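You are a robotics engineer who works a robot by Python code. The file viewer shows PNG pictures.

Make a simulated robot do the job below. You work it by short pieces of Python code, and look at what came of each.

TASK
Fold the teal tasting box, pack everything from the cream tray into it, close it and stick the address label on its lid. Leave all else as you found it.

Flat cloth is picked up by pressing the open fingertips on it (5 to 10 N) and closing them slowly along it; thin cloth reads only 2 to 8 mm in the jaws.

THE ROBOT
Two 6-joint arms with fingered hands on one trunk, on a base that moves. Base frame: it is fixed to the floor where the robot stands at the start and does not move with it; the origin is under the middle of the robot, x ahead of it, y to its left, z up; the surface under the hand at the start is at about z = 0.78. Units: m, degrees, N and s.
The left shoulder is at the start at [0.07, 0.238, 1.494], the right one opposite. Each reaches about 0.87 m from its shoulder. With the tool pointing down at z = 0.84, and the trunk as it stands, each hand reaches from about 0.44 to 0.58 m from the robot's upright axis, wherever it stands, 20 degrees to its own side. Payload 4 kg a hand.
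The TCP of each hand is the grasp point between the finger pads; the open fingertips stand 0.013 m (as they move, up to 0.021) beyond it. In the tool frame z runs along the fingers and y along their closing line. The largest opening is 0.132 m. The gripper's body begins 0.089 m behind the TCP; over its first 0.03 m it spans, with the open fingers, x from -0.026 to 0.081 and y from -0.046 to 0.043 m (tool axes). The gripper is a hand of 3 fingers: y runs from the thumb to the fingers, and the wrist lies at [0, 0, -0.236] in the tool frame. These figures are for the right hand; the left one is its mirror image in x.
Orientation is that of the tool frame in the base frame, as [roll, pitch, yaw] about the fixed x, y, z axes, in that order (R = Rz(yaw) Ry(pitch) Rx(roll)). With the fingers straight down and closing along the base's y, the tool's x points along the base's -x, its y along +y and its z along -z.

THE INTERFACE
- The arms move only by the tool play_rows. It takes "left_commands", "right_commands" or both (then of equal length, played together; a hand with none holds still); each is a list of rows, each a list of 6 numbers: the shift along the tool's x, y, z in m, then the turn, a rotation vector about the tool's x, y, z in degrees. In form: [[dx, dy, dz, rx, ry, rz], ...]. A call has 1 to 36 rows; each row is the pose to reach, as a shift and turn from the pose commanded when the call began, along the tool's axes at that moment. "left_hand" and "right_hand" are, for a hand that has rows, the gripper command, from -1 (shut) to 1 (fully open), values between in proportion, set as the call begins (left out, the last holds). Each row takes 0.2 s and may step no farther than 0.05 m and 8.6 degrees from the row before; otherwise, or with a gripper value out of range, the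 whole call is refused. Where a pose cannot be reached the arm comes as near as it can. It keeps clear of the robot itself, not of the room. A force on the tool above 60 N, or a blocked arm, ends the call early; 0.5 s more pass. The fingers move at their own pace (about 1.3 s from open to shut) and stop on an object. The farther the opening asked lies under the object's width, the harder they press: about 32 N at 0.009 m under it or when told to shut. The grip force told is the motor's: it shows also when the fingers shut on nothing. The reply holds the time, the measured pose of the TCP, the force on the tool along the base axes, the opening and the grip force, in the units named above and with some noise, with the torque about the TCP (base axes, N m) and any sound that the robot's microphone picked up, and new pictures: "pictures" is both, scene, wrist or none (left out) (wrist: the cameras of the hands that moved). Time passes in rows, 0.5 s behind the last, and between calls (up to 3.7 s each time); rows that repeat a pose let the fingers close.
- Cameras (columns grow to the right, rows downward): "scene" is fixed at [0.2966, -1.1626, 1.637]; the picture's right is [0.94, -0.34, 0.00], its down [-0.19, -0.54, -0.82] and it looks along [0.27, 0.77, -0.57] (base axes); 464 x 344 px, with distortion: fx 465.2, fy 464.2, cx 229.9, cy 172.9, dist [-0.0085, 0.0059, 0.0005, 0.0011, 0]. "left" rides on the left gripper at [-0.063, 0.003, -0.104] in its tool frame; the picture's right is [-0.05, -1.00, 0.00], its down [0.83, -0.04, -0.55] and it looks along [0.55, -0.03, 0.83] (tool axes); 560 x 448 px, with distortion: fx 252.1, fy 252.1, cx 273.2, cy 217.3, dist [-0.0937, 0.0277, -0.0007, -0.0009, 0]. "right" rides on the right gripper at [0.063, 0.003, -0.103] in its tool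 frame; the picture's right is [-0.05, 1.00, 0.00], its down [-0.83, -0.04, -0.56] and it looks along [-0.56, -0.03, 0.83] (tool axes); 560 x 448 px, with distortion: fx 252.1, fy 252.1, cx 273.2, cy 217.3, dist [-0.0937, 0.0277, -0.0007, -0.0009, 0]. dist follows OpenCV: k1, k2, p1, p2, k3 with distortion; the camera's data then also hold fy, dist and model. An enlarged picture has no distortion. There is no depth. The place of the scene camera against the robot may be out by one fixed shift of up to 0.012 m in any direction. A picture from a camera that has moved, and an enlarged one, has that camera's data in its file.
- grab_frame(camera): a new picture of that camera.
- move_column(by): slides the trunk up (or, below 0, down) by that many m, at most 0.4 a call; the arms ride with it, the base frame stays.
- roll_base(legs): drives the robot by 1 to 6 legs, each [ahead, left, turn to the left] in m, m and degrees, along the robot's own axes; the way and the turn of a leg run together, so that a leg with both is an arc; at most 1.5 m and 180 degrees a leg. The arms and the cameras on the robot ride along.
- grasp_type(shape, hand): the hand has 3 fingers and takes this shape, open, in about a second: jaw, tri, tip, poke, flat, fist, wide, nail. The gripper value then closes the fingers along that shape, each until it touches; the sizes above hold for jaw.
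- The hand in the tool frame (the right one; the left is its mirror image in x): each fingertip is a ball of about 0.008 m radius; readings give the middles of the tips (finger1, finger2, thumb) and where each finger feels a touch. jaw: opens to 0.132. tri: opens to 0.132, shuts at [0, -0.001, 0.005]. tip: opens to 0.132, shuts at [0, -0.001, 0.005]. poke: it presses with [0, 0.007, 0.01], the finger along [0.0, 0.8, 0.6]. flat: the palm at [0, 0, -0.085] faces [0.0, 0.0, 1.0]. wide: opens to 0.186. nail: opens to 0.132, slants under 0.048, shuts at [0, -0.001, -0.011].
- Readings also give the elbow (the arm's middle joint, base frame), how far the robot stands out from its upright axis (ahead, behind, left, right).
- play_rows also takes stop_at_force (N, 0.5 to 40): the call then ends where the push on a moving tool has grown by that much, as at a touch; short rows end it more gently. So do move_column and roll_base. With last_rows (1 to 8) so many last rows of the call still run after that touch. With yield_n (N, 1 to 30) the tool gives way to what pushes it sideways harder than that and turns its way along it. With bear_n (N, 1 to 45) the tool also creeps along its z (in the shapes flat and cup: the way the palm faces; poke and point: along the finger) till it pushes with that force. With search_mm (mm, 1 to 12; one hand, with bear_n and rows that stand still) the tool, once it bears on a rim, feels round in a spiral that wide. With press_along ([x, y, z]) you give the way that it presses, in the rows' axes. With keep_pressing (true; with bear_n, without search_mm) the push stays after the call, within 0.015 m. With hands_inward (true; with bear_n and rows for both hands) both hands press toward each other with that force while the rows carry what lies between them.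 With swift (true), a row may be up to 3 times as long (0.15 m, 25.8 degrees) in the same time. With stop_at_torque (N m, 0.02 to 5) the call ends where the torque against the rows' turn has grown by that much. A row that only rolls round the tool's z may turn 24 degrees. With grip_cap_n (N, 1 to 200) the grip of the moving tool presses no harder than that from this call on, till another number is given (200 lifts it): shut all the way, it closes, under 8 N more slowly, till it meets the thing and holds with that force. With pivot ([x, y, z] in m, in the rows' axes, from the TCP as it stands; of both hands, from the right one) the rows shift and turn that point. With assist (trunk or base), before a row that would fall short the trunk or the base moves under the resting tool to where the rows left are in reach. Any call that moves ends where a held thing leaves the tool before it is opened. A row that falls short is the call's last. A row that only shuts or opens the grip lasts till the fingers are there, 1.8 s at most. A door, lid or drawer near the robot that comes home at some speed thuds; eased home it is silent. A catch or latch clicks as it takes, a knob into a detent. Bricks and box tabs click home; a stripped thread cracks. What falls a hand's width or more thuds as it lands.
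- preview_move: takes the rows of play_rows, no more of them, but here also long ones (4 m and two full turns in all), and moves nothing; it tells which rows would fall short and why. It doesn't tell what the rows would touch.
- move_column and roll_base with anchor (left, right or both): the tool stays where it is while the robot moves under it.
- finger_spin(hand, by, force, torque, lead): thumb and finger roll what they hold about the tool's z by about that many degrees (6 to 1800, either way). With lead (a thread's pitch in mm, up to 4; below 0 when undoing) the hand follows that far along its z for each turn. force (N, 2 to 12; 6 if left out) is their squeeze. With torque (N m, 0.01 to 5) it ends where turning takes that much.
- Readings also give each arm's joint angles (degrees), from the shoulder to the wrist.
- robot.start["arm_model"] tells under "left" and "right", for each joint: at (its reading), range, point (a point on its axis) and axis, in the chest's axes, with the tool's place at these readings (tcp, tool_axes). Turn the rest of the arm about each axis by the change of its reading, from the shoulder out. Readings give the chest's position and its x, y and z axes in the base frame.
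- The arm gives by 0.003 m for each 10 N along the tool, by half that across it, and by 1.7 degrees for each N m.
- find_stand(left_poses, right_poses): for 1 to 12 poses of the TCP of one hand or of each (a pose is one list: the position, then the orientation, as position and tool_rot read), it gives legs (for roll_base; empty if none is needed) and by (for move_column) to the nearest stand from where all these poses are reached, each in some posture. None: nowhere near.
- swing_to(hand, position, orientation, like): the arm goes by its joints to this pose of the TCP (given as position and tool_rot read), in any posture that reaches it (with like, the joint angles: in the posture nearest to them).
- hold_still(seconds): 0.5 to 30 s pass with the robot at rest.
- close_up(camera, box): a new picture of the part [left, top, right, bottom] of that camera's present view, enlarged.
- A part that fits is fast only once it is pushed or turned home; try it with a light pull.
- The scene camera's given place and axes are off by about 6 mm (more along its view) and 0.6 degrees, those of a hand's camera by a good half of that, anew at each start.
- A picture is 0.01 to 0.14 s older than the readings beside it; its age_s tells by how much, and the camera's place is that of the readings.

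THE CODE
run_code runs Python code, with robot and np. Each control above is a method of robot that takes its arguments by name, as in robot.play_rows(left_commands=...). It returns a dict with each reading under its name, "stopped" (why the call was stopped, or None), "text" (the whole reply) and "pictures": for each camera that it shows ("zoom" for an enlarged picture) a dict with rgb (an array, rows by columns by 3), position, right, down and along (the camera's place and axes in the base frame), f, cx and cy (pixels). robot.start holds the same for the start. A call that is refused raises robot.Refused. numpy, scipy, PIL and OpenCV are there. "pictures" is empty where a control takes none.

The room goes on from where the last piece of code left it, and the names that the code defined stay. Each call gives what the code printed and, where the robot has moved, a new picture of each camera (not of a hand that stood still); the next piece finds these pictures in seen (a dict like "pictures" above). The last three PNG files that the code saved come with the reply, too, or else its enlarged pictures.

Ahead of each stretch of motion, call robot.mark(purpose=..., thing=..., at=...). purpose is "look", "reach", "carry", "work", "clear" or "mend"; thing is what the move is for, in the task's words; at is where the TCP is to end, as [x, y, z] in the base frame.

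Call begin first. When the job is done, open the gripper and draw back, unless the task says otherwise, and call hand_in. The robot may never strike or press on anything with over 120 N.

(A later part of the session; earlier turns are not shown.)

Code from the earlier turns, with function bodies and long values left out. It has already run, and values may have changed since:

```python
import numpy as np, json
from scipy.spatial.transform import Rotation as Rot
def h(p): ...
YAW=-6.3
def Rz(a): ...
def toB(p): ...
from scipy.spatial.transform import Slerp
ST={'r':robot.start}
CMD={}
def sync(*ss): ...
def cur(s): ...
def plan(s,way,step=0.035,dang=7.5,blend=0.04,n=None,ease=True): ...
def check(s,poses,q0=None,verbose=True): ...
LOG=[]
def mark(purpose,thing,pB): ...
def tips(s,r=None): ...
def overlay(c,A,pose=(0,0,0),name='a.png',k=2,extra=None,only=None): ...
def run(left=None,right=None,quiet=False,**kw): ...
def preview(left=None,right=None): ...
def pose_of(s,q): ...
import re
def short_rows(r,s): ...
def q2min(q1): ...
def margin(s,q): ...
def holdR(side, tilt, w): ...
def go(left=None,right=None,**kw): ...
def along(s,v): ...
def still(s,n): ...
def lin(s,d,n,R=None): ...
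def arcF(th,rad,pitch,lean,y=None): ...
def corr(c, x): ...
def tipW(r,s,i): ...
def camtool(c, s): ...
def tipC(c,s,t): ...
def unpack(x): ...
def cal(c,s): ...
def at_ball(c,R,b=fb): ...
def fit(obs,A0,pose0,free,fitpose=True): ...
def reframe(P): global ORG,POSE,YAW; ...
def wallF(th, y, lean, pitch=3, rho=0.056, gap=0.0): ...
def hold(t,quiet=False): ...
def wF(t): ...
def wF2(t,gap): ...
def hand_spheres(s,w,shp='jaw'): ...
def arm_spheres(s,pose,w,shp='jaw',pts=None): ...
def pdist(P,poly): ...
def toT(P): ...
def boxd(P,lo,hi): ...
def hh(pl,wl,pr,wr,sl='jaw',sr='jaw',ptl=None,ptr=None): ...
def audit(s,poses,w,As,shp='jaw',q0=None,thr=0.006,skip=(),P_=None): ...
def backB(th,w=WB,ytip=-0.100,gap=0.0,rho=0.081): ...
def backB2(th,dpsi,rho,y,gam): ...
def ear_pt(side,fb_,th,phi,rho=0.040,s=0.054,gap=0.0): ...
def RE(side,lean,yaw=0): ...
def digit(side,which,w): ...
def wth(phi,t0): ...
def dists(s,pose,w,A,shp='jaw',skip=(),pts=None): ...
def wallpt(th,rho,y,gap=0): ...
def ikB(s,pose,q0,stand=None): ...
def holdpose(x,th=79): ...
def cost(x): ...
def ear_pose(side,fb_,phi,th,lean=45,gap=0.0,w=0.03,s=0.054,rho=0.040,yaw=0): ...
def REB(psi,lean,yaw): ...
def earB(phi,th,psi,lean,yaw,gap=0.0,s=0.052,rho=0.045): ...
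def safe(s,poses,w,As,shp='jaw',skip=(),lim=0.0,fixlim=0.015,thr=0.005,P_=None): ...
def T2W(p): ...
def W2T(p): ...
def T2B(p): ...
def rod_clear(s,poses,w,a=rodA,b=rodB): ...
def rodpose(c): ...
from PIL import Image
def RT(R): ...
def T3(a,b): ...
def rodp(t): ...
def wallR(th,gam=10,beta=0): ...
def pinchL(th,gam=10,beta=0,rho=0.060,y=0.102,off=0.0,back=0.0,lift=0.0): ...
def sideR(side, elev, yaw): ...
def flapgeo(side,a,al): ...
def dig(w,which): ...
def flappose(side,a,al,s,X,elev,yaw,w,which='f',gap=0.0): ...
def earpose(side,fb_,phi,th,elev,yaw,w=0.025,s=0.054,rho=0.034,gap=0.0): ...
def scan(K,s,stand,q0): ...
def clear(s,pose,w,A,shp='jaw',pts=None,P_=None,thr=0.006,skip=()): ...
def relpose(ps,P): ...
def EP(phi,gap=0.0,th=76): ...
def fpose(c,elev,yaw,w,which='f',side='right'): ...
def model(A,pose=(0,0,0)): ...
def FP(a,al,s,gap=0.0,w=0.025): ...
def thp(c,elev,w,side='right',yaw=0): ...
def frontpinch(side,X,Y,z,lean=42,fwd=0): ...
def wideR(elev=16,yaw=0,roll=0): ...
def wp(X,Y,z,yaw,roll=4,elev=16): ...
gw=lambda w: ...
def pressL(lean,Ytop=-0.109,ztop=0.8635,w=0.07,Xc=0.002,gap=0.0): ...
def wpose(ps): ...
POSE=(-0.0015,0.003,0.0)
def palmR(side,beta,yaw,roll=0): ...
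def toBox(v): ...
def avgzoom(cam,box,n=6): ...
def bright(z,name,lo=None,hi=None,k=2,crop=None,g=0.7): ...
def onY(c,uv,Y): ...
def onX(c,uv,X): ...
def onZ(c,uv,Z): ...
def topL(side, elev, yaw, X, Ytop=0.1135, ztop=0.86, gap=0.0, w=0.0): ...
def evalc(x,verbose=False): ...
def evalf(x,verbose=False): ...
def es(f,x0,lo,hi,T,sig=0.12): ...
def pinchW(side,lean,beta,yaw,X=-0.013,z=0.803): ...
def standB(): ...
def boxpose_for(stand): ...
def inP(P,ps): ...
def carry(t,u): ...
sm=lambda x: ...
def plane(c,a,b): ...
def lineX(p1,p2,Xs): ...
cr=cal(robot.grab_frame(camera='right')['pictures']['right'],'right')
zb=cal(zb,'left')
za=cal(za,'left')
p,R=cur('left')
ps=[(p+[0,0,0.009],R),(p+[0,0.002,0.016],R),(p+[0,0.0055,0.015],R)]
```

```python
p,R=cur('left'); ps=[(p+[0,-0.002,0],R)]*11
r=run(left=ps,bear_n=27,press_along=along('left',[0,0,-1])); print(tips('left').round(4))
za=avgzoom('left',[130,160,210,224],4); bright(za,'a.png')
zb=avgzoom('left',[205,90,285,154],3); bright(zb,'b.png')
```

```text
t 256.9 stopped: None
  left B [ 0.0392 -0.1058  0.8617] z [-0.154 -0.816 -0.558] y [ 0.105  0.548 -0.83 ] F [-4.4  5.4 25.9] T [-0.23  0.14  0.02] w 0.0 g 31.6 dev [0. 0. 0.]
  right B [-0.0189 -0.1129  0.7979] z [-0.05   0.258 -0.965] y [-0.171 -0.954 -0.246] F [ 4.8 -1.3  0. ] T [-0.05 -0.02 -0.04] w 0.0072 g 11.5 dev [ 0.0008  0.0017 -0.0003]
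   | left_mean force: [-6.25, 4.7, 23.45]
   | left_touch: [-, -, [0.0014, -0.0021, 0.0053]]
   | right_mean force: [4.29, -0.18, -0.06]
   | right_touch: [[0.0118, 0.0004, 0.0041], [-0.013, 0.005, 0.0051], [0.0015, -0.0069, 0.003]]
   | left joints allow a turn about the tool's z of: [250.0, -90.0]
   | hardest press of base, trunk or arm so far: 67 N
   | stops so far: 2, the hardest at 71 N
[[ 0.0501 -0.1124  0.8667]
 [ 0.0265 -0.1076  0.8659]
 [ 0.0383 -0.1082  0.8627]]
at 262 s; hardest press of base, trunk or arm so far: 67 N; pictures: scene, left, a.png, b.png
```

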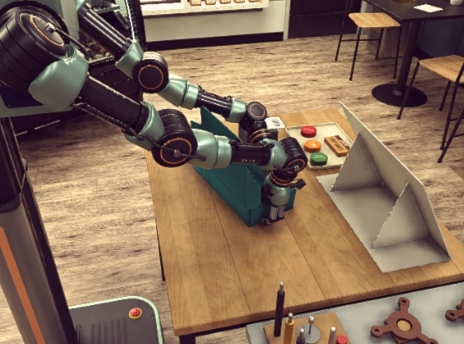

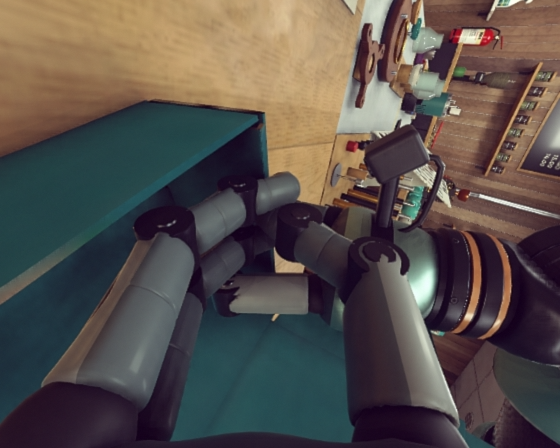

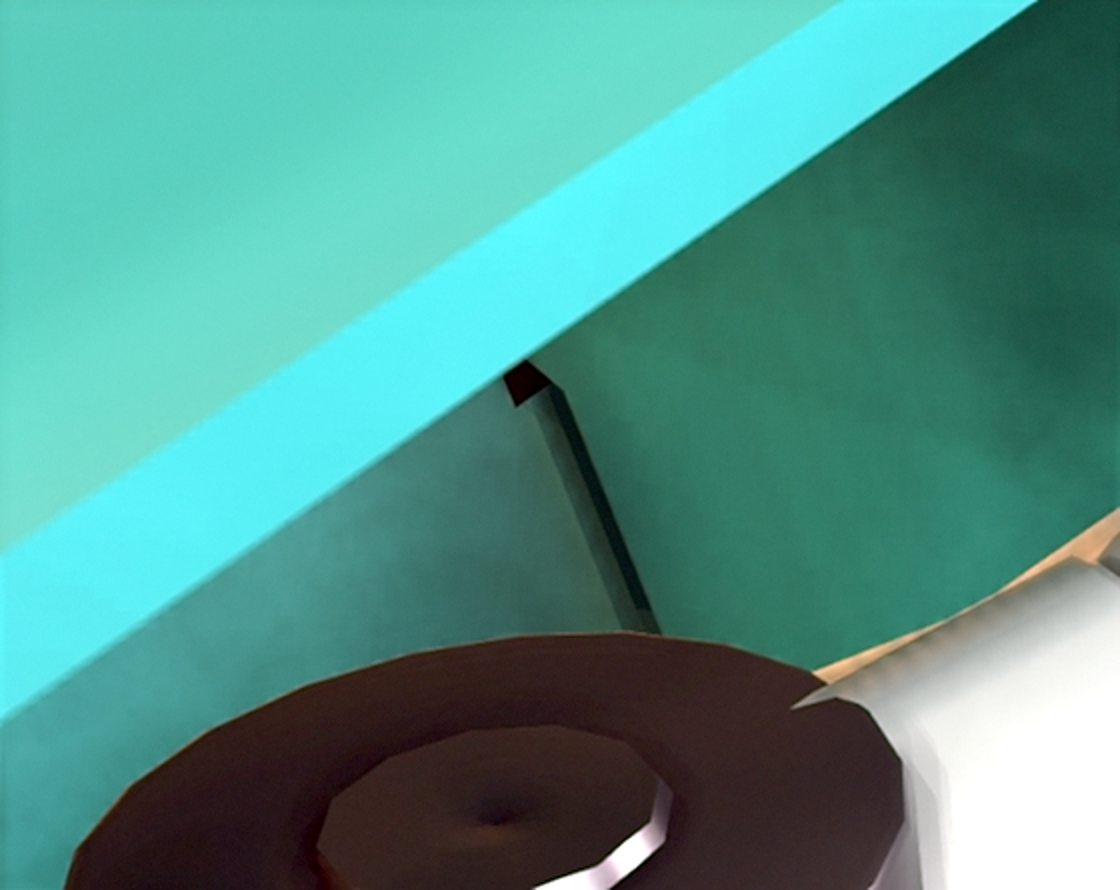

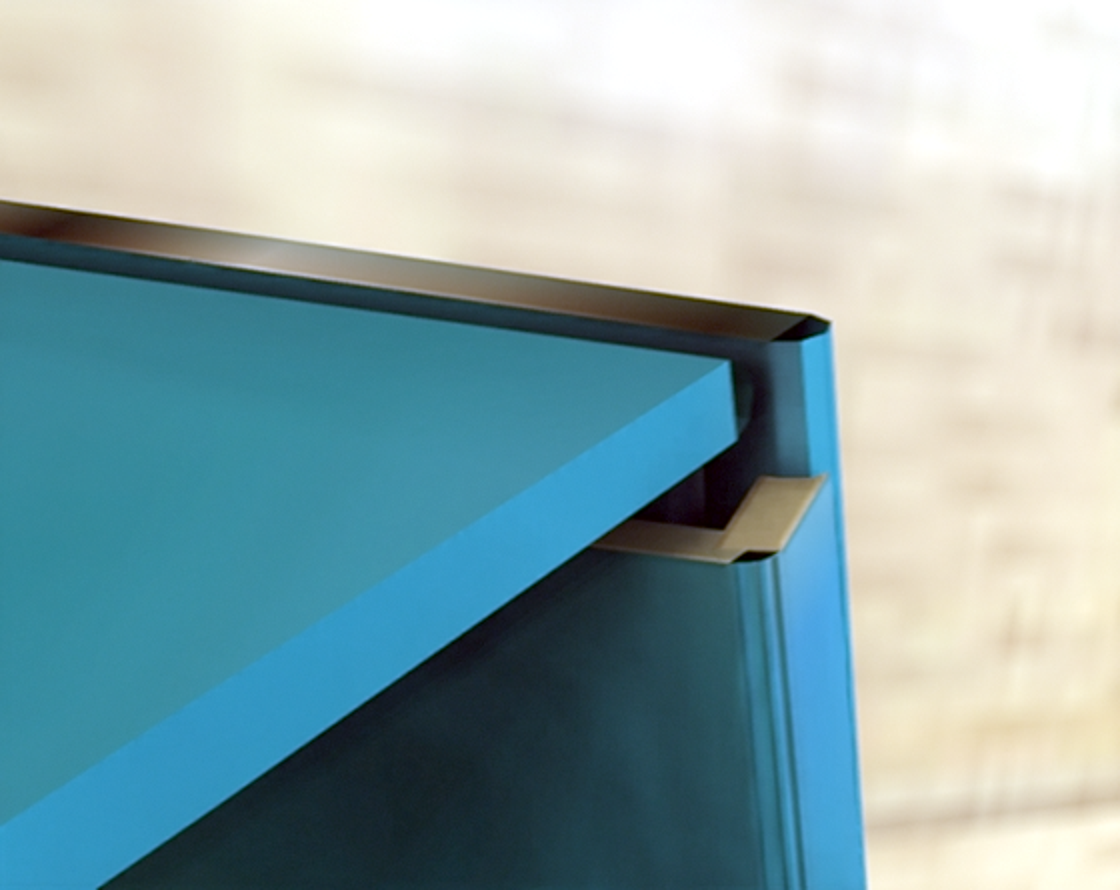

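```python
zb=cal(zb,'left')
for n,uv in (('outer top',(826,476)),('outer bot',(765,478)),('inner top',(780,550)),('inner bot',(720,545)),('iw inner top',(735,563)),('ow top',(832,322)),('ow in',(803,342))):
    print(n,onX(zb,h(uv),0.0715).round(4))
print(toB(zb['position']))
zr=avgzoom('right',[230,350,320,422],3); bright(zr,'a.png')
zs=avgzoom('scene',[240,195,300,240],3); bright(zs,'b.png',lo=np.array([0,0,0]),hi=np.array([150,150,150]))
cr=cal(robot.grab_frame(camera='right')['pictures']['right'],'right'); Image.fromarray(cr['rgb']).resize((1120,896),Image.LANCZOS).save('c.png')
```

```text
outer top [ 0.0715 -0.127   0.8526]
outer bot [ 0.0715 -0.126   0.8508]
inner top [ 0.0715 -0.1214  0.8547]
inner bot [ 0.0715 -0.1208  0.8527]
iw inner top [ 0.0715 -0.1199  0.854 ]
ow top [ 0.0715 -0.1389  0.8446]
ow in [ 0.0715 -0.1368  0.8447]
[ 0.11544614 -0.03767983  0.91955871]
at 269 s; hardest press of base, trunk or arm so far: 67 N; pictures: a.png, b.png, c.png
```

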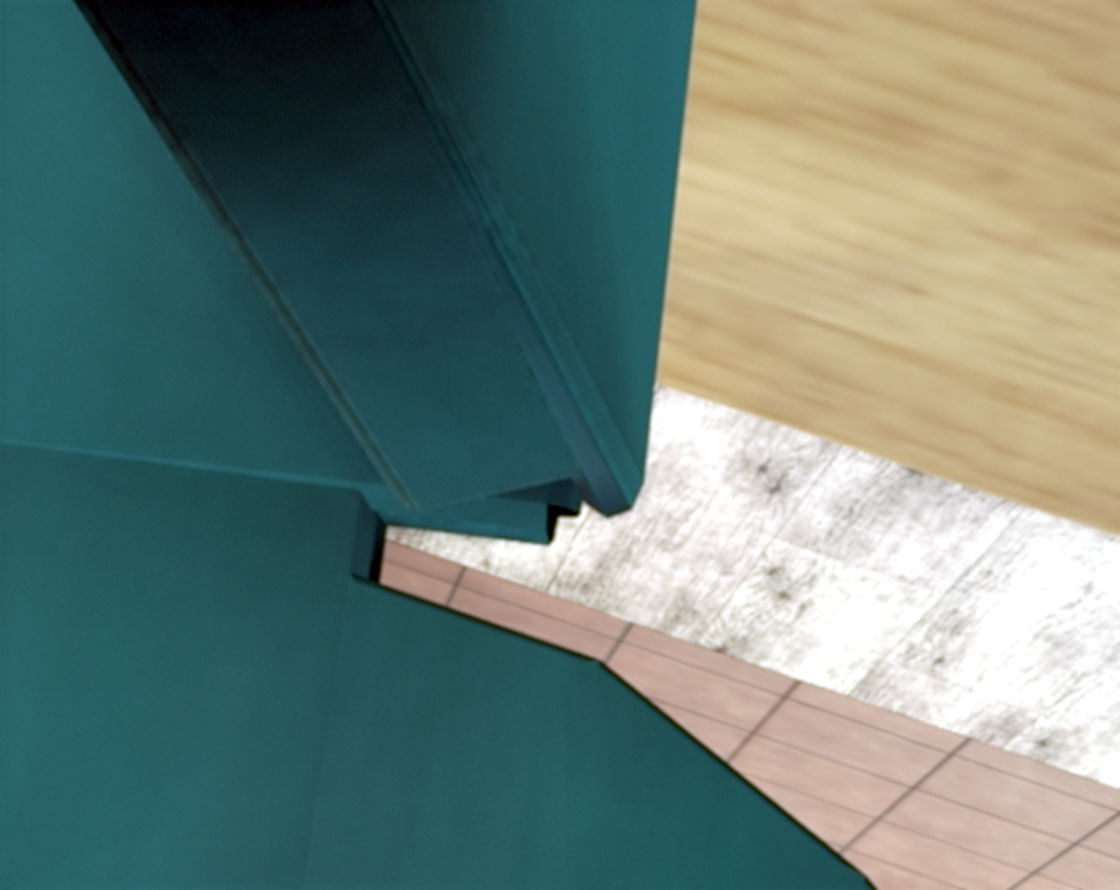

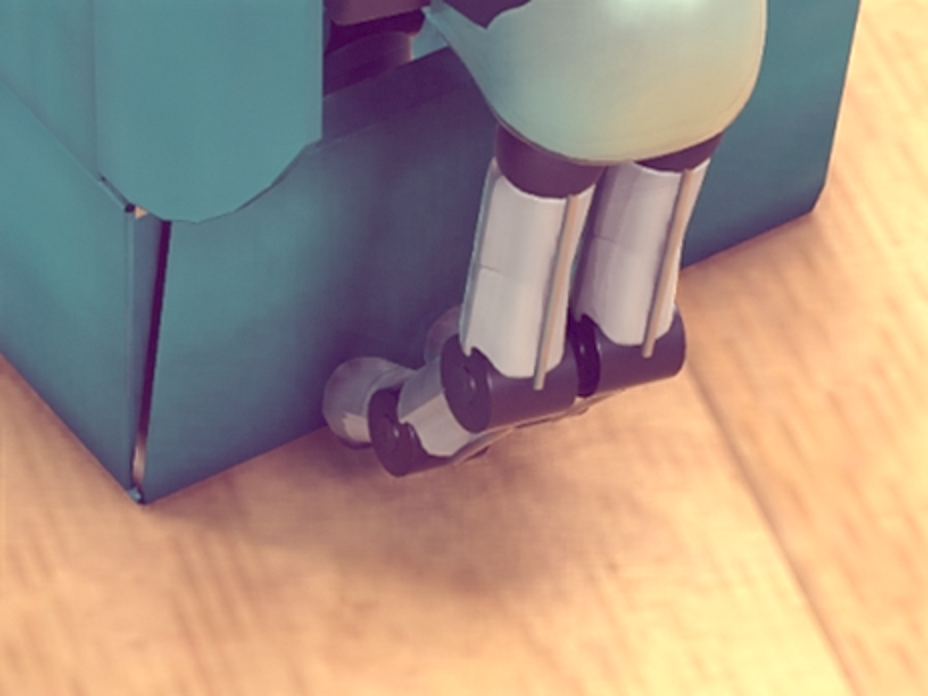

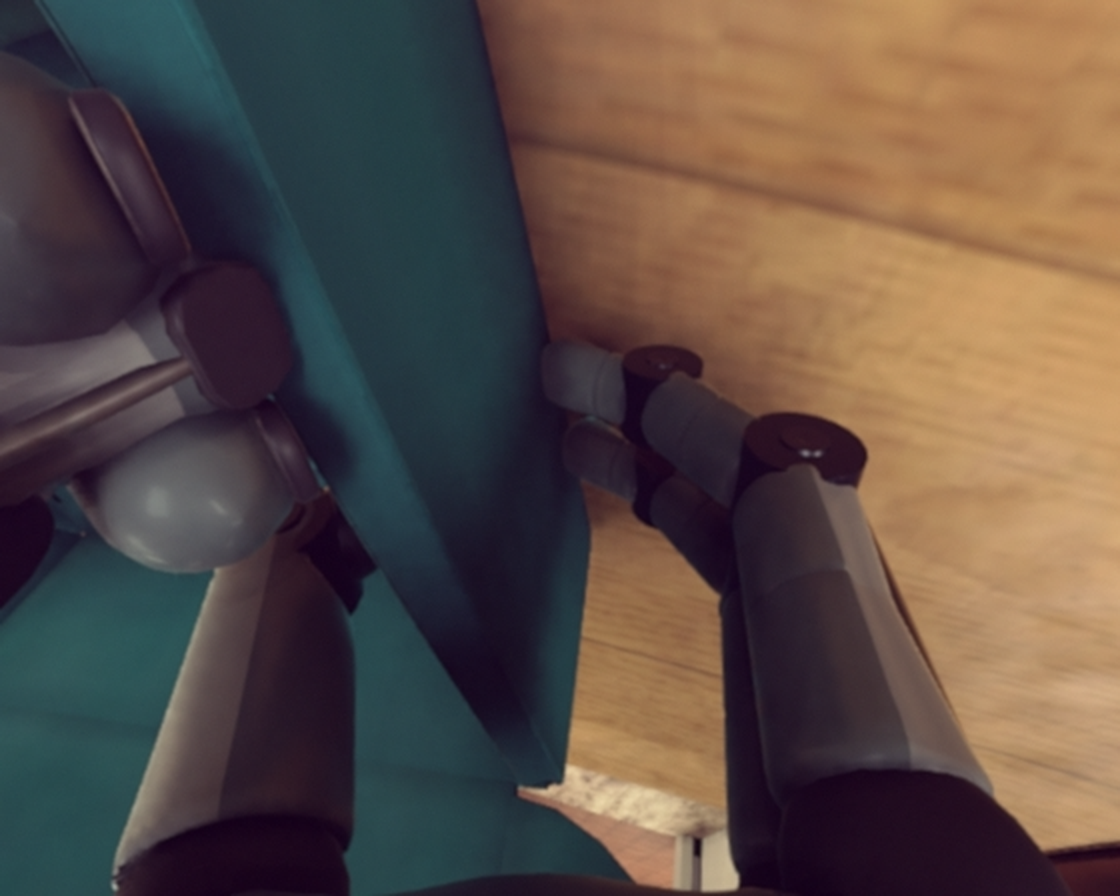

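```python
r=run(right=still('right',2),right_hand=-1,grip_cap_n=4)
if not r['stopped']:
    r=run(left=lin('left',[0,0.0015,-0.006],6),stop_at_force=16); print(tips('left').round(4))
zb=cal(avgzoom('left',[205,90,285,154],1),'left'); bright(zb,'b.png')
```

```text
t 271.5 stopped: None
  left B [ 0.0385 -0.1081  0.8612] z [-0.152 -0.817 -0.556] y [ 0.106  0.546 -0.831] F [-3.2  0.7 23.1] T [-0.25  0.13  0.  ] w 0.0 g 32.2 dev [-0.0007 -0.0023 -0.0005]
  right B [-0.0178 -0.1137  0.7986] z [-0.05   0.259 -0.964] y [-0.172 -0.954 -0.248] F [ 2.3 -1.9  0.1] T [-0.06 -0.02 -0.01] w 0.0071 g 4.6 dev [0.0019 0.0009 0.0004]
   | left_mean force: [-4.08, -0.35, 24.18]
   | left_touch: [-, -, [0.0024, -0.003, 0.0051]]
   | right_mean force: [4.07, -0.63, 0.1]
   | right_touch: [[0.0103, 0.0017, 0.0058], [-0.0124, 0.006, 0.0073], [0.0011, -0.006, 0.0037]]
   | right joints allow a turn about the tool's z of: [80.0, -250.0]
   | hardest press of base, trunk or arm so far: 67 N
   | stops so far: 2, the hardest at 71 N
t 273.5 stopped: None
  left B [ 0.0404 -0.1084  0.8601] z [-0.154 -0.822 -0.549] y [ 0.105  0.539 -0.836] F [-4.7  1.5 34.2] T [-0.36  0.26 -0.03] w 0.0 g 32.1 dev [ 0.0013 -0.0041  0.0044]
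  right B [-0.0192 -0.1132  0.7995] z [-0.049  0.259 -0.965] y [-0.171 -0.954 -0.248] F [ 3.  -1.8  0.5] T [-0.02 -0.   -0.01] w 0.0071 g 4.8 dev [0.0005 0.0014 0.0013]
   | left_touch: [-, -, [0.0019, -0.004, 0.0062]]
   | right_touch: [[0.0107, 0.0034, 0.0052], [-0.0116, 0.0058, 0.0057], [0.0008, -0.0065, 0.0025]]
   | left joints allow a turn about the tool's z of: [250.0, -90.0]
   | heard: click, click
   | hardest press of base, trunk or arm so far: 67 N
   | stops so far: 2, the hardest at 71 N
[[ 0.051  -0.1149  0.867 ]
 [ 0.0278 -0.1107  0.8654]
 [ 0.0398 -0.1105  0.8621]]
at 274 s; hardest press of base, trunk or arm so far: 67 N; pictures: scene, b.png
```

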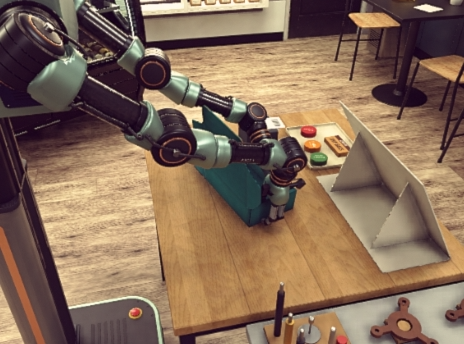

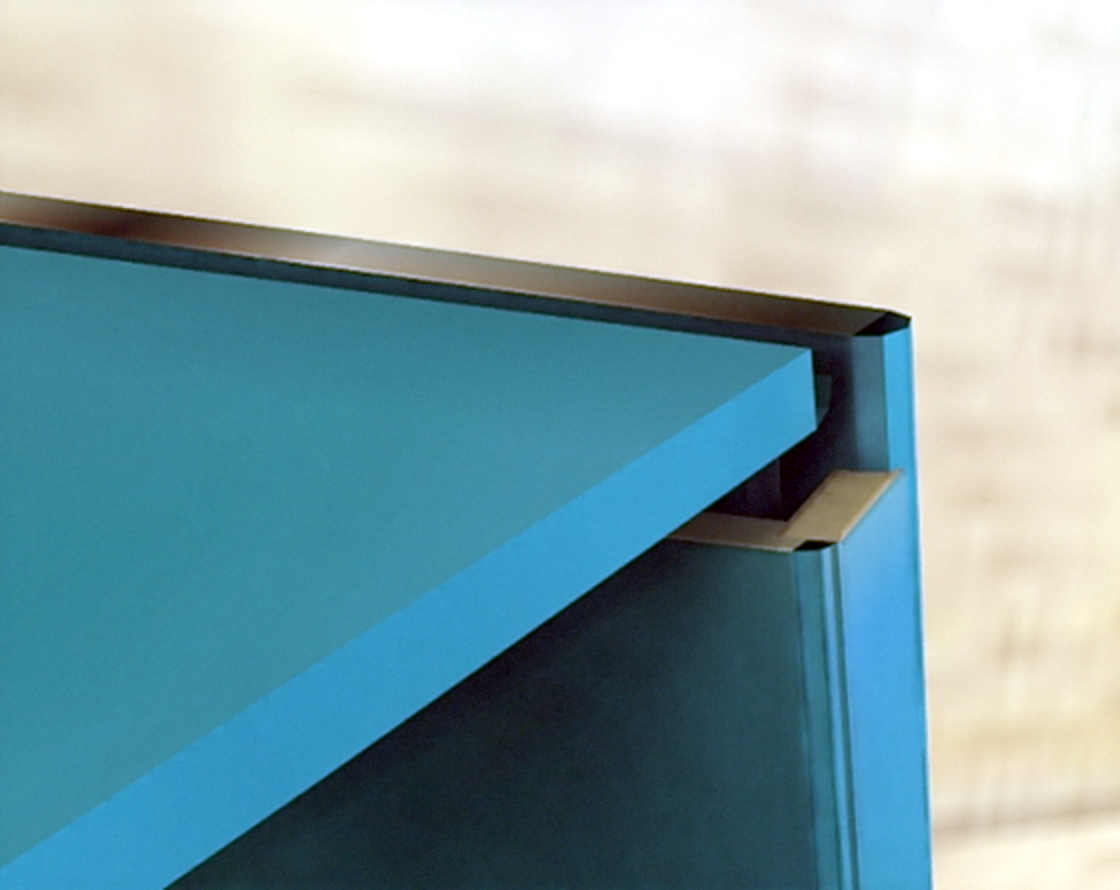

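```python
AN={'F':89,'B':89,'eFR':90,'eBR':90,'oR':90,'iR':180,'eFL':35,'eBL':35}
WS=0.033; XS=-0.010
def earsL(Y,z=0.828,lean=55): return np.array([0.0005,Y,z]),RE('left',lean)
def fl(Y,z,elev,w=WS): return fpose([XS,Y,z],elev,0,w,'f','left')
def onflap(a,al,s,elev,gap=0.0): return flappose('left',a,al,s,XS,elev,0,WS,'f',gap)
KL=[earsL(0.19),earsL(0.058),fl(0.295,0.7925,31),fl(0.255,0.7925,31),onflap(35,10,0.056,24),onflap(70,18,0.054,10),onflap(89,26,0.05,10),onflap(89,26,0.015,12),fl(0.131,0.842,18),fl(0.131,0.842,45),fl(0.131,0.838,70),fl(0.131,0.797,73),pinchW('left',16,3,0,XS,0.803)]
KR=[pinchW('right',15,3,10,-0.019,0.798),frontpinch('right',0.076,-0.04,0.838,42)]
for st in ([-0.43,-0.015,0,1.367],[-0.42,-0.03,0,1.367],[-0.44,0.0,-3,1.367],[-0.45,0.02,-6,1.367],[-0.44,-0.04,3,1.367]):
    out=[]; q=np.array([20,7,0,78,61,-87,20.])
    for i,ps_ in enumerate(KL):
        if i==2: q=np.array([20,7,0,50,70,-87,70.])
        q,e,pt=ikB('left',ps_,q,st); c=clear('left',ps_,0.03,AN,'jaw',pt,(0,0,0),0.03,skip=('-e','-iL','-oL','table2','tools','disp','sign','tray','tip-','0-','1-','2-','slot'))
        out.append('%d/%d/%s'%(margin('left',q)-e*1000,q[3],int(min(c.values())) if c else '-'))
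    q=np.array([10,0,0,80,10,-90,90.])
    for i,ps_ in enumerate(KR):
        if i==1: q=np.array([10,0,0,70,40,-90,0.])
        q,e,pt=ikB('right',ps_,q,st); c=clear('right',ps_,0.01,AN,'jaw',pt,(0,0,0),0.03,skip=('-e','-iR','-oR','table2','tools','disp','sign','tray','tip-','0-','1-','2-'))
        out.append('R%d/%d/%s'%(margin('right',q)-e*1000,q[3],int(min(c.values())) if c else '-'))
    P=boxpose_for(st); print(st,out,toT(np.array([[P[0],P[1],0.78]])).round(3))
```

```text
[-0.43, -0.015, 0, 1.367] ['27/65/-', '13/73/-', '21/40/-', '23/50/-', '21/65/-', '20/71/-', '22/75/-', '22/68/-', '24/64/-', '19/89/-', '3/98/17', '1/91/16', '2/87/18', 'R-2/87/14', 'R3/65/-'] [[0.018 0.043 0.78 ]]
[-0.42, -0.03, 0, 1.367] ['26/66/-', '15/75/-', '20/40/-', '23/50/-', '20/65/-', '20/71/-', '22/76/-', '22/69/-', '23/65/-', '22/91/-', '6/100/17', '4/93/16', '4/90/18', 'R-4/89/14', 'R1/67/-'] [[0.008 0.058 0.78 ]]
[-0.44, 0.0, -3, 1.367] ['29/67/-', '14/74/-', '23/44/-', '26/53/-', '24/67/-', '23/72/-', '25/76/-', '25/70/-', '26/65/-', '20/90/-', '4/98/17', '3/91/16', '3/87/19', 'R-2/83/14', 'R3/58/-'] [[0.027 0.051 0.78 ]]
[-0.45, 0.02, -6, 1.367] ['31/69/-', '14/75/-', '26/49/-', '29/56/-', '27/70/-', '26/74/-', '27/78/-', '27/71/-', '26/67/-', '21/91/-', '5/98/17', '3/91/16', '4/87/21', 'R-2/78/14', 'R4/50/-'] [[0.037 0.055 0.78 ]]
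[-0.44, -0.04, 3, 1.367] ['24/56/-', '13/67/-', '8/10/-', '-1535/2/-', '-1075/2/-', '-1247/2/-', '-1114/2/-', '-596/2/-', '-556/51/-', '-686/37/-', '-437/106/17', '-431/101/16', '-436/100/13', 'R-2/87/14', 'R3/65/-'] [[0.029 0.045 0.78 ]]
at 274 s; hardest press of base, trunk or arm so far: 67 N; pictures: none, as the robot has not moved
```

```python
import json
def truecmd(s,L=0.12):
    def tp(row):
        t=robot.preview_move(**{s+'_commands':[row]})['text']; m=re.search(s+r' fingertips at the last pose.*?(\[\[.*?\]\])',t); return np.array(json.loads(m.group(1)))
    t0=tp([0,0,0,0,0,0]); ax=[]
    for k in range(3):
        r1=[0.]*6; r1[k]=0.5; ax.append((tp(r1)-t0).mean(0)/0.5)
    U,_,V=np.linalg.svd(np.array(ax).T); R=U@V
    p=t0.mean(0)-R@np.array(ST['r'][s+'_fingertips']).mean(0); return p,R,np.linalg.norm(ax,axis=1)
for s in ('left','right'):
    p,R,n=truecmd(s); print(s,toB(p).round(4),(Rz(YAW).T@R)[:,2].round(3),n.round(3),'cur',cur(s)[0].round(4),cur(s)[1][:,2].round(3))
```

```text
left [ 0.0377 -0.1039  0.8427] [-0.149 -0.805 -0.574] [1.    1.    0.999] cur [ 0.0392 -0.1043  0.8557] [-0.154 -0.816 -0.558]
right [-0.0175 -0.1123  0.7984] [-0.054  0.262 -0.963] [1.    1.    1.001] cur [-0.0197 -0.1146  0.7982] [-0.052  0.267 -0.962]
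at 280 s; hardest press of base, trunk or arm so far: 67 N; pictures: scene
```

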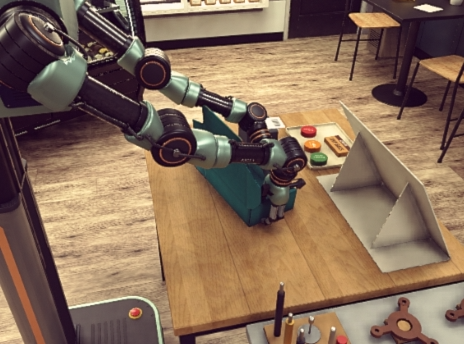

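```python
def tsync(*ss):
    for s in ss or ('left','right'):
        p,R,n=truecmd(s)
        if np.abs(n-1).max()<0.01: CMD[s]=(p,R)
        else: print('tsync failed',s,n)
tsync()
PB0=(0.0,0.004,0.6)
def carry_path(s,PN,ts,rel1=None,us=None):
    p0,R0=cur(s); out=[];PP=[]
    for k,t in enumerate(ts):
        rel=(p0,R0)
        if rel1 is not None:
            u=us[k]; rel=(p0*(1-u)+rel1[0]*u,Slerp([0,1],Rot.from_matrix([R0,rel1[1]]))(u).as_matrix())
        yaw=PN[2]*t; a=p0*(1-t)+inP(PN,(p0,R0))[0]*t; o=a-Rz(yaw)@p0; P=(o[0],o[1],yaw); out.append(inP(P,rel)); PP.append(P)
    return out,PP
def comp(P,Q): 
    o=Rz(P[2])@[Q[0],Q[1],0]; return (P[0]+o[0],P[1]+o[1],P[2]+Q[2])
PN=boxpose_for([-0.445,0.032,-3]); print(PN)
N=21; RP,PP=carry_path('right',PN,[sm((i-5)/(N-7)) for i in range(1,N+1)])
pl0,Rl0=cur('left'); END=inP(PN,earsL(0.235,0.885)); SL=Slerp([0,1],Rot.from_matrix([Rl0,END[1]]))
LP=plan('left',[(pl0+[0,0.002,0.04],Rl0),(np.array([0.035,-0.03,0.945]),Rl0),(np.array([0.03,0.06,0.965]),SL(0.3).as_matrix()),(np.array([END[0][0]+0.01,END[0][1]-0.04,0.95]),SL(0.8).as_matrix()),END],n=N,blend=0.035)
def steps(s,ps):
    P=np.array([cur(s)[0]]+[a[0] for a in ps]); Rr=Rot.from_matrix([cur(s)[1]]+[a[1] for a in ps])
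    return np.linalg.norm(np.diff(P,axis=0),axis=1).max().round(3),np.degrees((Rr[:-1].inv()*Rr[1:]).magnitude()).max().round(1)
print(steps('left',LP),steps('right',RP))
oR=check('right',RP); oL=check('left',LP)
for i in range(N):
    P=comp(PP[i],PB0); wl=min(0.08,0.015*(i+1))
    print(i,'m%.0f'%margin('right',oR[i][0]),clear('right',RP[i],0.009,AN,'jaw',oR[i][1],P,0.012,skip=('tip-','0-','1-','eFR','eBR','-iR','-oR')),'| m%.0f'%margin('left',oL[i][0]),LP[i][0].round(3),clear('left',LP[i],wl,AN,'jaw',oL[i][1],P,0.012),hh(LP[i],wl,RP[i],0.009,ptl=oL[i][1],ptr=oR[i][1])[2])
```

```text
[ -0.09410335  -0.00894356 -17.99998544]
(np.float64(0.029), np.float64(6.2)) (np.float64(0.014), np.float64(1.9))
right rows 21 min margin 0.4 err 0.0000 jump 6 end q [  7.  -8.  83.   7. -94.  98.]
left rows 21 min margin 5.0 err 0.0000 jump 16 end q [  4.  26.  79.  81. -88.  -6.]
0 m7 {} | m7 [ 0.038 -0.103  0.857] {'fc1-F': 7.7, 'fc2-F': 4.3, 'fctip-eFR': 2.3, 'fatip-eFR': 6.9, 'thtip-eFR': 7.1, 'fctip-oR': 4.8, 'fatip-oR': 9.4, 'thtip-oR': 1.9, 'fctip-iR': -1.2, 'fc0-iR': 10.7, 'fatip-iR': 3.4, 'thtip-iR': 4.2, 'th0-iR': 11.4} 17.6
1 m7 {} | m5 [ 0.037 -0.097  0.884] {'fc2-F': 11.1, 'fctip-iR': 9.8} 7.5
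2 m7 {} | m5 [ 0.037 -0.076  0.905] {} 13.6
3 m7 {} | m6 [ 0.036 -0.055  0.924] {} 34.1
4 m7 {} | m8 [ 0.035 -0.033  0.941] {} 55.5
5 m6 {} | m10 [ 0.034 -0.011  0.949] {} 71.1
6 m6 {} | m12 [0.033 0.009 0.954] {} 90.0
7 m5 {} | m14 [0.032 0.028 0.958] {} 109.9
8 m4 {} | m17 [0.031 0.047 0.962] {} 131.6
9 m3 {} | m19 [0.028 0.065 0.964] {} 152.7
10 m2 {} | m20 [0.023 0.08  0.962] {} 170.6
11 m2 {} | m22 [0.018 0.095 0.96 ] {} 186.3
12 m1 {} | m24 [0.012 0.109 0.959] {} 202.2
13 m0 {} | m25 [0.007 0.124 0.957] {} 219.0
14 m1 {} | m25 [0.002 0.139 0.955] {} 236.0
15 m1 {} | m25 [-0.004  0.154  0.953] {} 252.5
16 m1 {} | m25 [-0.009  0.169  0.95 ] {} 267.0
17 m1 {} | m26 [-0.013  0.182  0.937] {} 277.2
18 m1 {} | m26 [-0.016  0.195  0.916] {} 285.9
19 m1 {} | m27 [-0.019  0.208  0.895] {} 297.0
20 m1 {} | m27 [-0.021  0.214  0.885] {} 299.5
at 285 s; hardest press of base, trunk or arm so far: 67 N; pictures: scene
```

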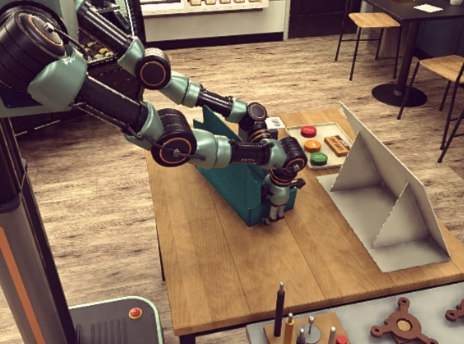

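```python
PN=boxpose_for([-0.445,0.044,-3])
END=inP(PN,earsL(0.235,0.885)); pl0,Rl0=cur('left'); SL=Slerp([0,1],Rot.from_matrix([Rl0,END[1]]))
L1=[(pl0+[0,0.002,0.018],Rl0),(pl0+[0,0.010,0.042],Rl0),(pl0+[0,0.035,0.064],Rl0),(pl0+[0,0.06,0.085],Rl0)]
mark('clear','teal tasting box: right wall is locked',L1[-1][0])
r=go(left=L1,right=still('right',4),right_hand=-1,grip_cap_n=20)
N=15; RP,PP=carry_path('right',PN,[sm(i/(N-1)) for i in range(1,N+1)])
LP=plan('left',[(np.array([0.03,0.06,0.965]),SL(0.3).as_matrix()),(np.array([END[0][0]+0.01,END[0][1]-0.04,0.95]),SL(0.8).as_matrix()),END],n=N,blend=0.035)
print(steps('left',LP)); oR=check('right',RP); oL=check('left',LP); bad=False
for i in range(N):
    c=clear('left',LP[i],min(0.08,0.02*(i+1)),AN,'jaw',oL[i][1],comp(PP[i],PB0),0.010)
    if c: print(i,c); bad=bad or min(c.values())<4
if not bad and steps('left',LP)[1]<8.5:
    mark('reach','teal tasting box: left ears (the right hand slides the box square)',END[0])
    r=go(left=LP,right=RP,left_hand=gw(0.080)); reframe(comp(PN,PB0))
    cl=cal(robot.grab_frame(camera='left')['pictures']['left'],'left'); overlay(cl,AN,POSE,'a.png')
```

```text
t 288.2 stopped: None
  left B [ 0.0373 -0.0436  0.9256] z [-0.15  -0.805 -0.574] y [ 0.105  0.564 -0.819] F [-0.1  0.4 -1.1] T [ 0.02 -0.01  0.02] w 0.0 g 20.2 dev [-0.0003  0.0004 -0.0021]
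  right B [-0.0175 -0.1135  0.7982] z [-0.053  0.262 -0.964] y [-0.172 -0.953 -0.249] F [0.9 0.1 0.8] T [-0.01  0.01 -0.03] w 0.0086 g 14.5 dev [-0.     -0.0012 -0.0002]
   | right_touch: [[0.0103, 0.0019, 0.0044], [-0.0113, 0.0051, 0.0056], [0.0009, -0.0072, 0.0032]]
   | left joints allow a turn about the tool's z of: [270.0, -70.0]
   | right joints allow a turn about the tool's z of: [80.0, -250.0]
   | hardest press of base, trunk or arm so far: 67 N
   | stops so far: 2, the hardest at 71 N
(np.float64(0.028), np.float64(6.8))
right rows 15 min margin 1.4 err 0.0000 jump 6 end q [  6.  -6.  84.   9. -94.  98.]
left rows 15 min margin 7.8 err 0.0000 jump 11 end q [  3.  25.  81.  80. -87.  -5.]
t 292.9 stopped: None
  left B [-0.0235  0.2054  0.8824] z [-0.258 -0.779 -0.572] y [ 0.95  -0.312 -0.003] F [-0.3  0.9  0.2] T [-0.   -0.01  0.02] w 0.0789 g 0.1 dev [ 0.0012  0.0024 -0.0026]
  right B [-0.1507 -0.1218  0.7985] z [ 0.028  0.266 -0.964] y [-0.457 -0.854 -0.249] F [ 0.1 -0.4  0.1] T [-0.06  0.03 -0.02] w 0.0073 g 13.8 dev [-0.0015 -0.0001  0.0001]
   | right_touch: [[0.0109, 0.0018, 0.0038], [-0.0126, 0.0059, 0.0073], [0.0016, -0.007, 0.0022]]
   | left joints allow a turn about the tool's z of: [160.0, -170.0]
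   | right joints allow a turn about the tool's z of: [70.0, -270.0]
   | hardest press of base, trunk or arm so far: 67 N
   | stops so far: 2, the hardest at 71 N
frame [ 0.6224 -0.1874  0.    ] -2.56 robot at [-0.441  0.044  1.367]
at 293 s; hardest press of base, trunk or arm so far: 67 N; pictures: scene, right, left, a.png
```

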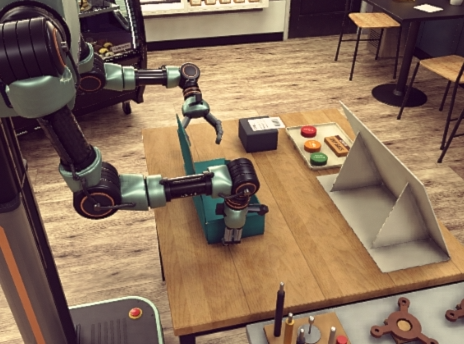

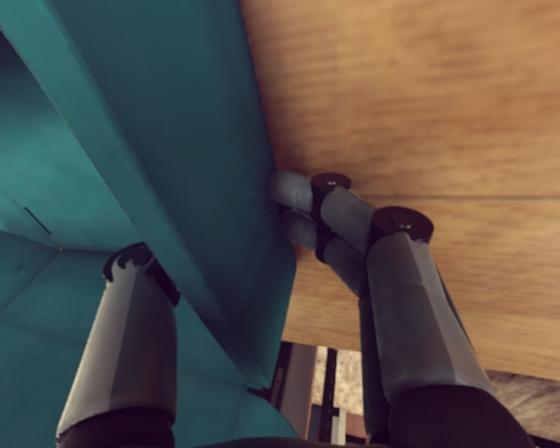

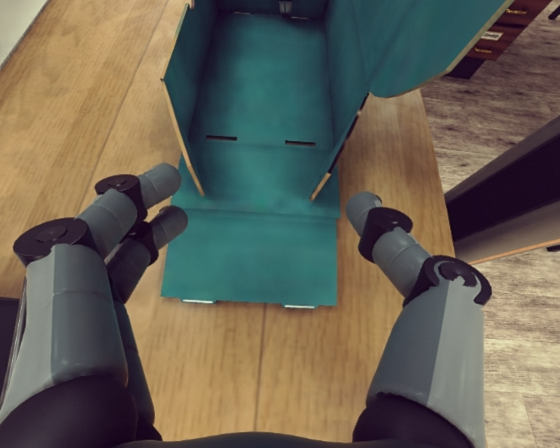

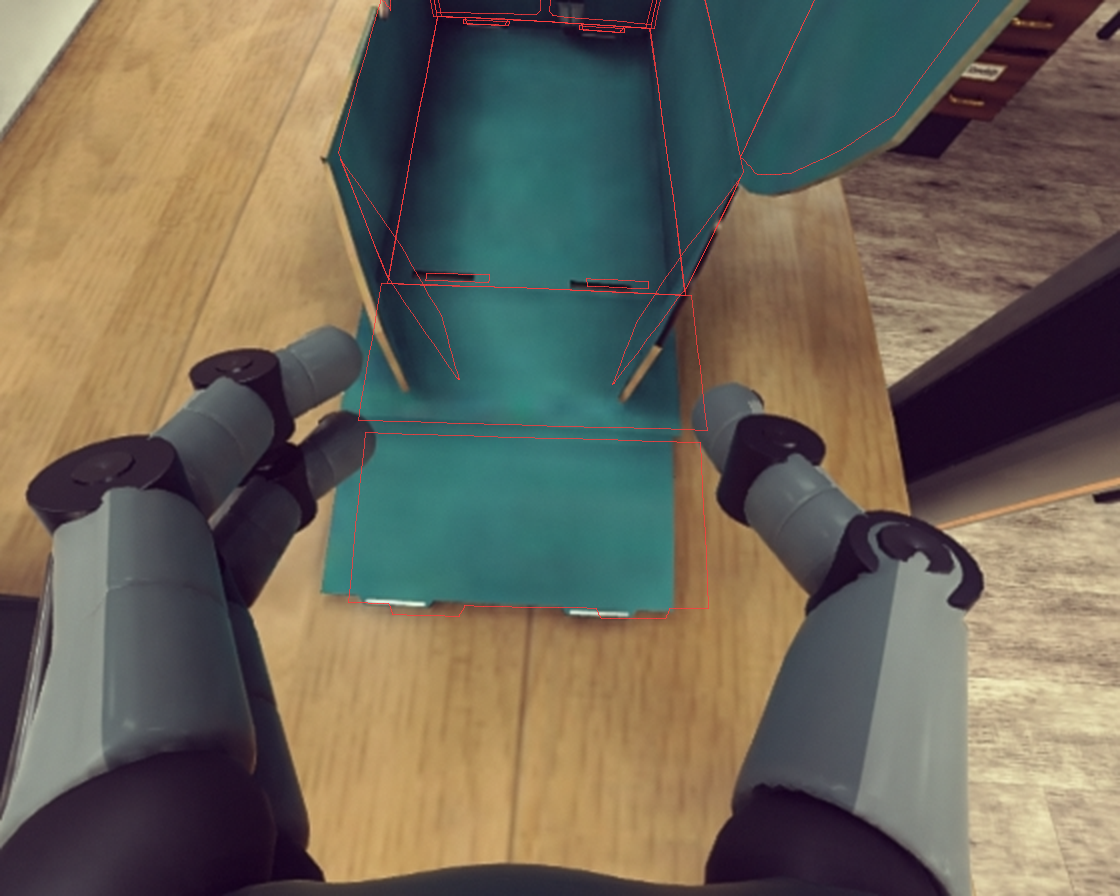

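```python
obs=[(cl,h((413,270)),'slotL0',1),(cl,h((474,273)),'slotL0',0),(cl,h((571,281)),'slotL1',0),(cl,h((632,284)),'slotL1',1),(cl,h((322,592)),'iL',1),(cl,h((673,610)),'iL',10),(cl,h((327,160)),'F',1),(cl,h((407,391)),'eFL',3),(cl,h((623,400)),'eBL',3),(cl,h((658,348)),'eBL',4),(cl,h((741,186)),'B',1)]
A1,P1=fit(obs,AN,np.array([0.005,0,-2.]),['F','B','eFL','eBL'])
overlay(cl,A1,P1,'a.png')
za=avgzoom('left',[215,0,335,60],3); bright(za,'b.png')
```

```text
pose [ 0.0015  0.008  -2.9196] {'F': 97.3, 'B': 94.2, 'eFL': 23.8, 'eBL': 20.3} err mm [ 5.2  5.8  5.9  7.3  8.5 10.7  6.5 14.  11.3 17.4 10.4]
at 293 s; hardest press of base, trunk or arm so far: 67 N; pictures: a.png, b.png
```

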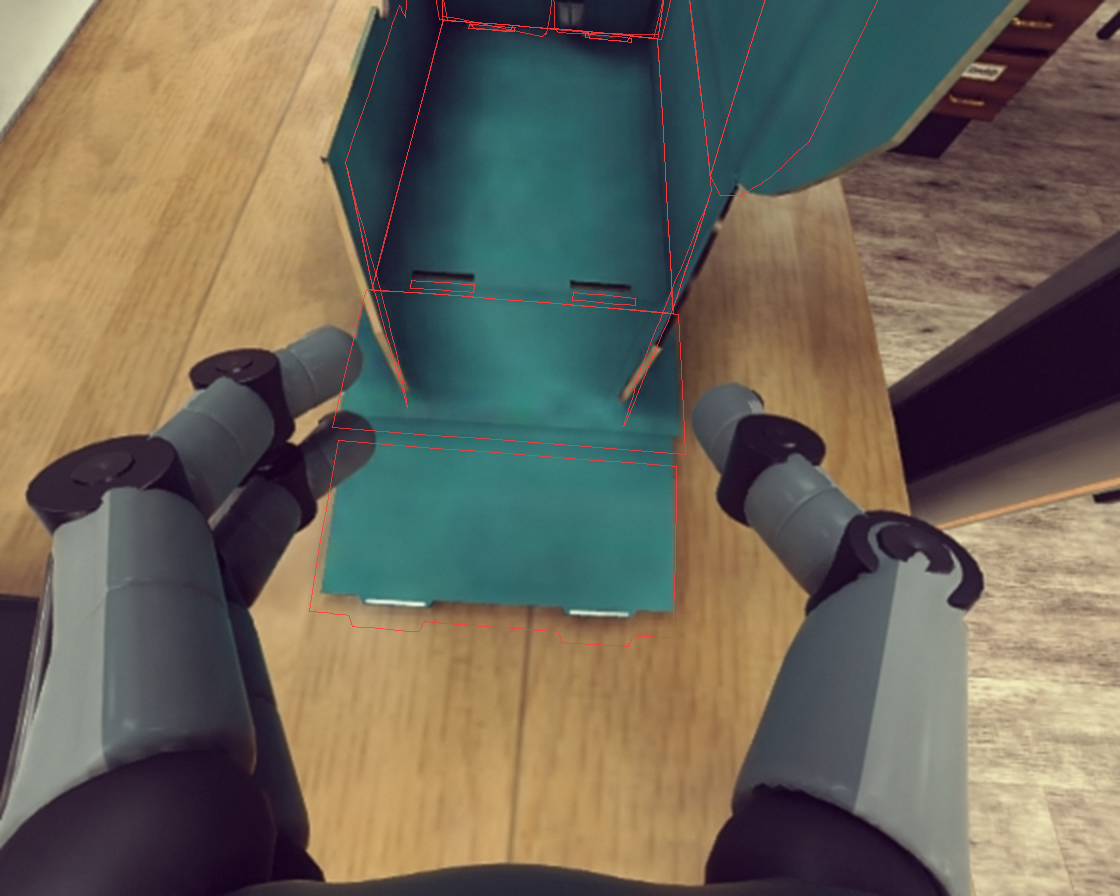

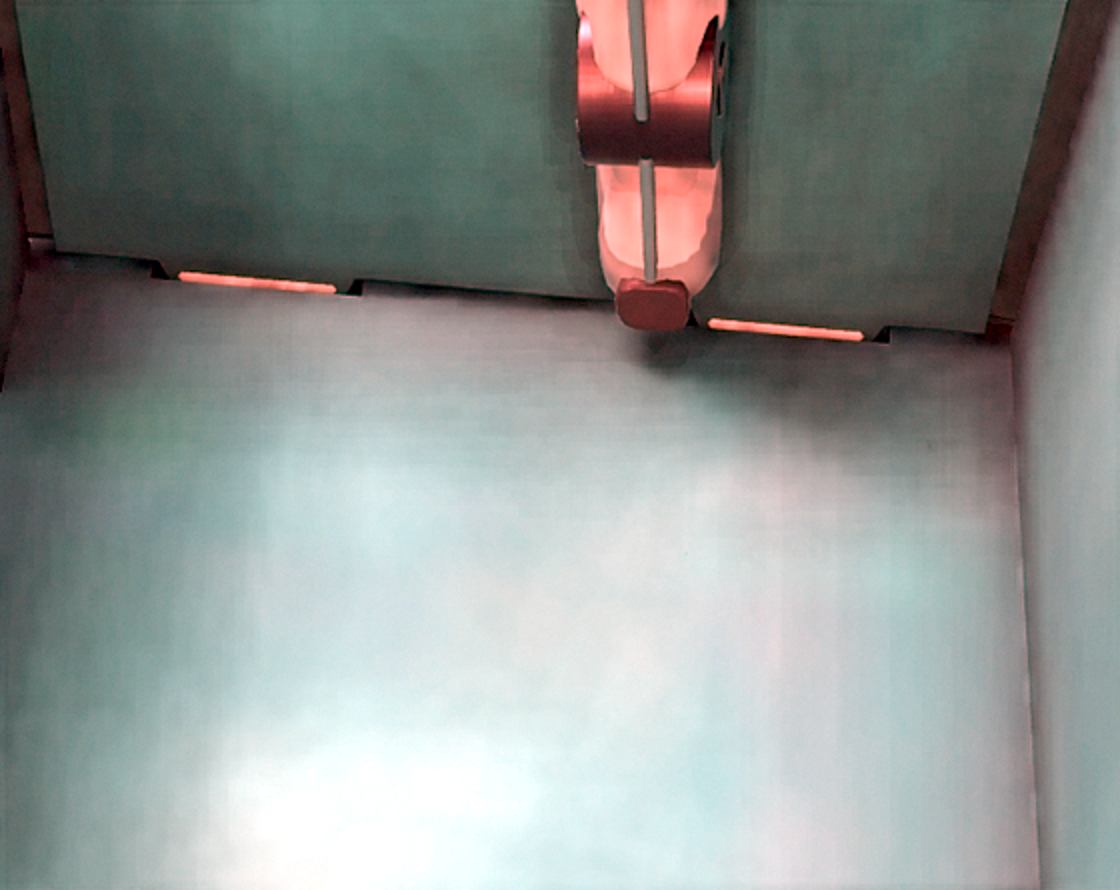

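```python
A1,P1=fit(obs[:6],AN,np.array([0.005,0,-2.]),[])
reframe(P1)
for n,uv,z in (('F top',(327,160),0.856),('eF a',(331,172),0.853),('eF b',(378,335),0.853),('eF tip',(407,391),0.836),('B top',(741,186),0.856),('eB a',(718,228),0.853),('eB b',(658,348),0.853),('eB tip',(623,400),0.836)):
    print(n,onZ(cl,h(uv),z).round(4))
AN.update(eFL=25,eBL=25); overlay(cl,AN,POSE,'a.png'); print(standB(),cur('left')[0],tips('right').round(4))
```

```text
pose [ 0.0045 -0.0004 -1.8281] {} err mm [0.7 0.3 1.2 0.8 1.9 1.9]
frame [ 0.6269 -0.188   0.    ] -4.39 robot at [-0.447  0.03   1.367]
F top [0.0735 0.1209 0.856 ]
eF a [0.0723 0.1238 0.853 ]
eF b [0.0411 0.1949 0.853 ]
eF tip [0.0336 0.2059 0.836 ]
B top [-0.0842  0.1198  0.856 ]
eB a [-0.0741  0.1395  0.853 ]
eB b [-0.0489  0.1934  0.853 ]
eB tip [-0.0404  0.2045  0.836 ]
[-0.44659211  0.03043206 -1.76627404  1.3672    ] [-0.00892337  0.23125909  0.885     ] [[-0.0106 -0.1246  0.7935]
 [-0.0344 -0.1253  0.7918]
 [-0.019  -0.1029  0.7976]]
at 293 s; hardest press of base, trunk or arm so far: 67 N; pictures: a.png
```

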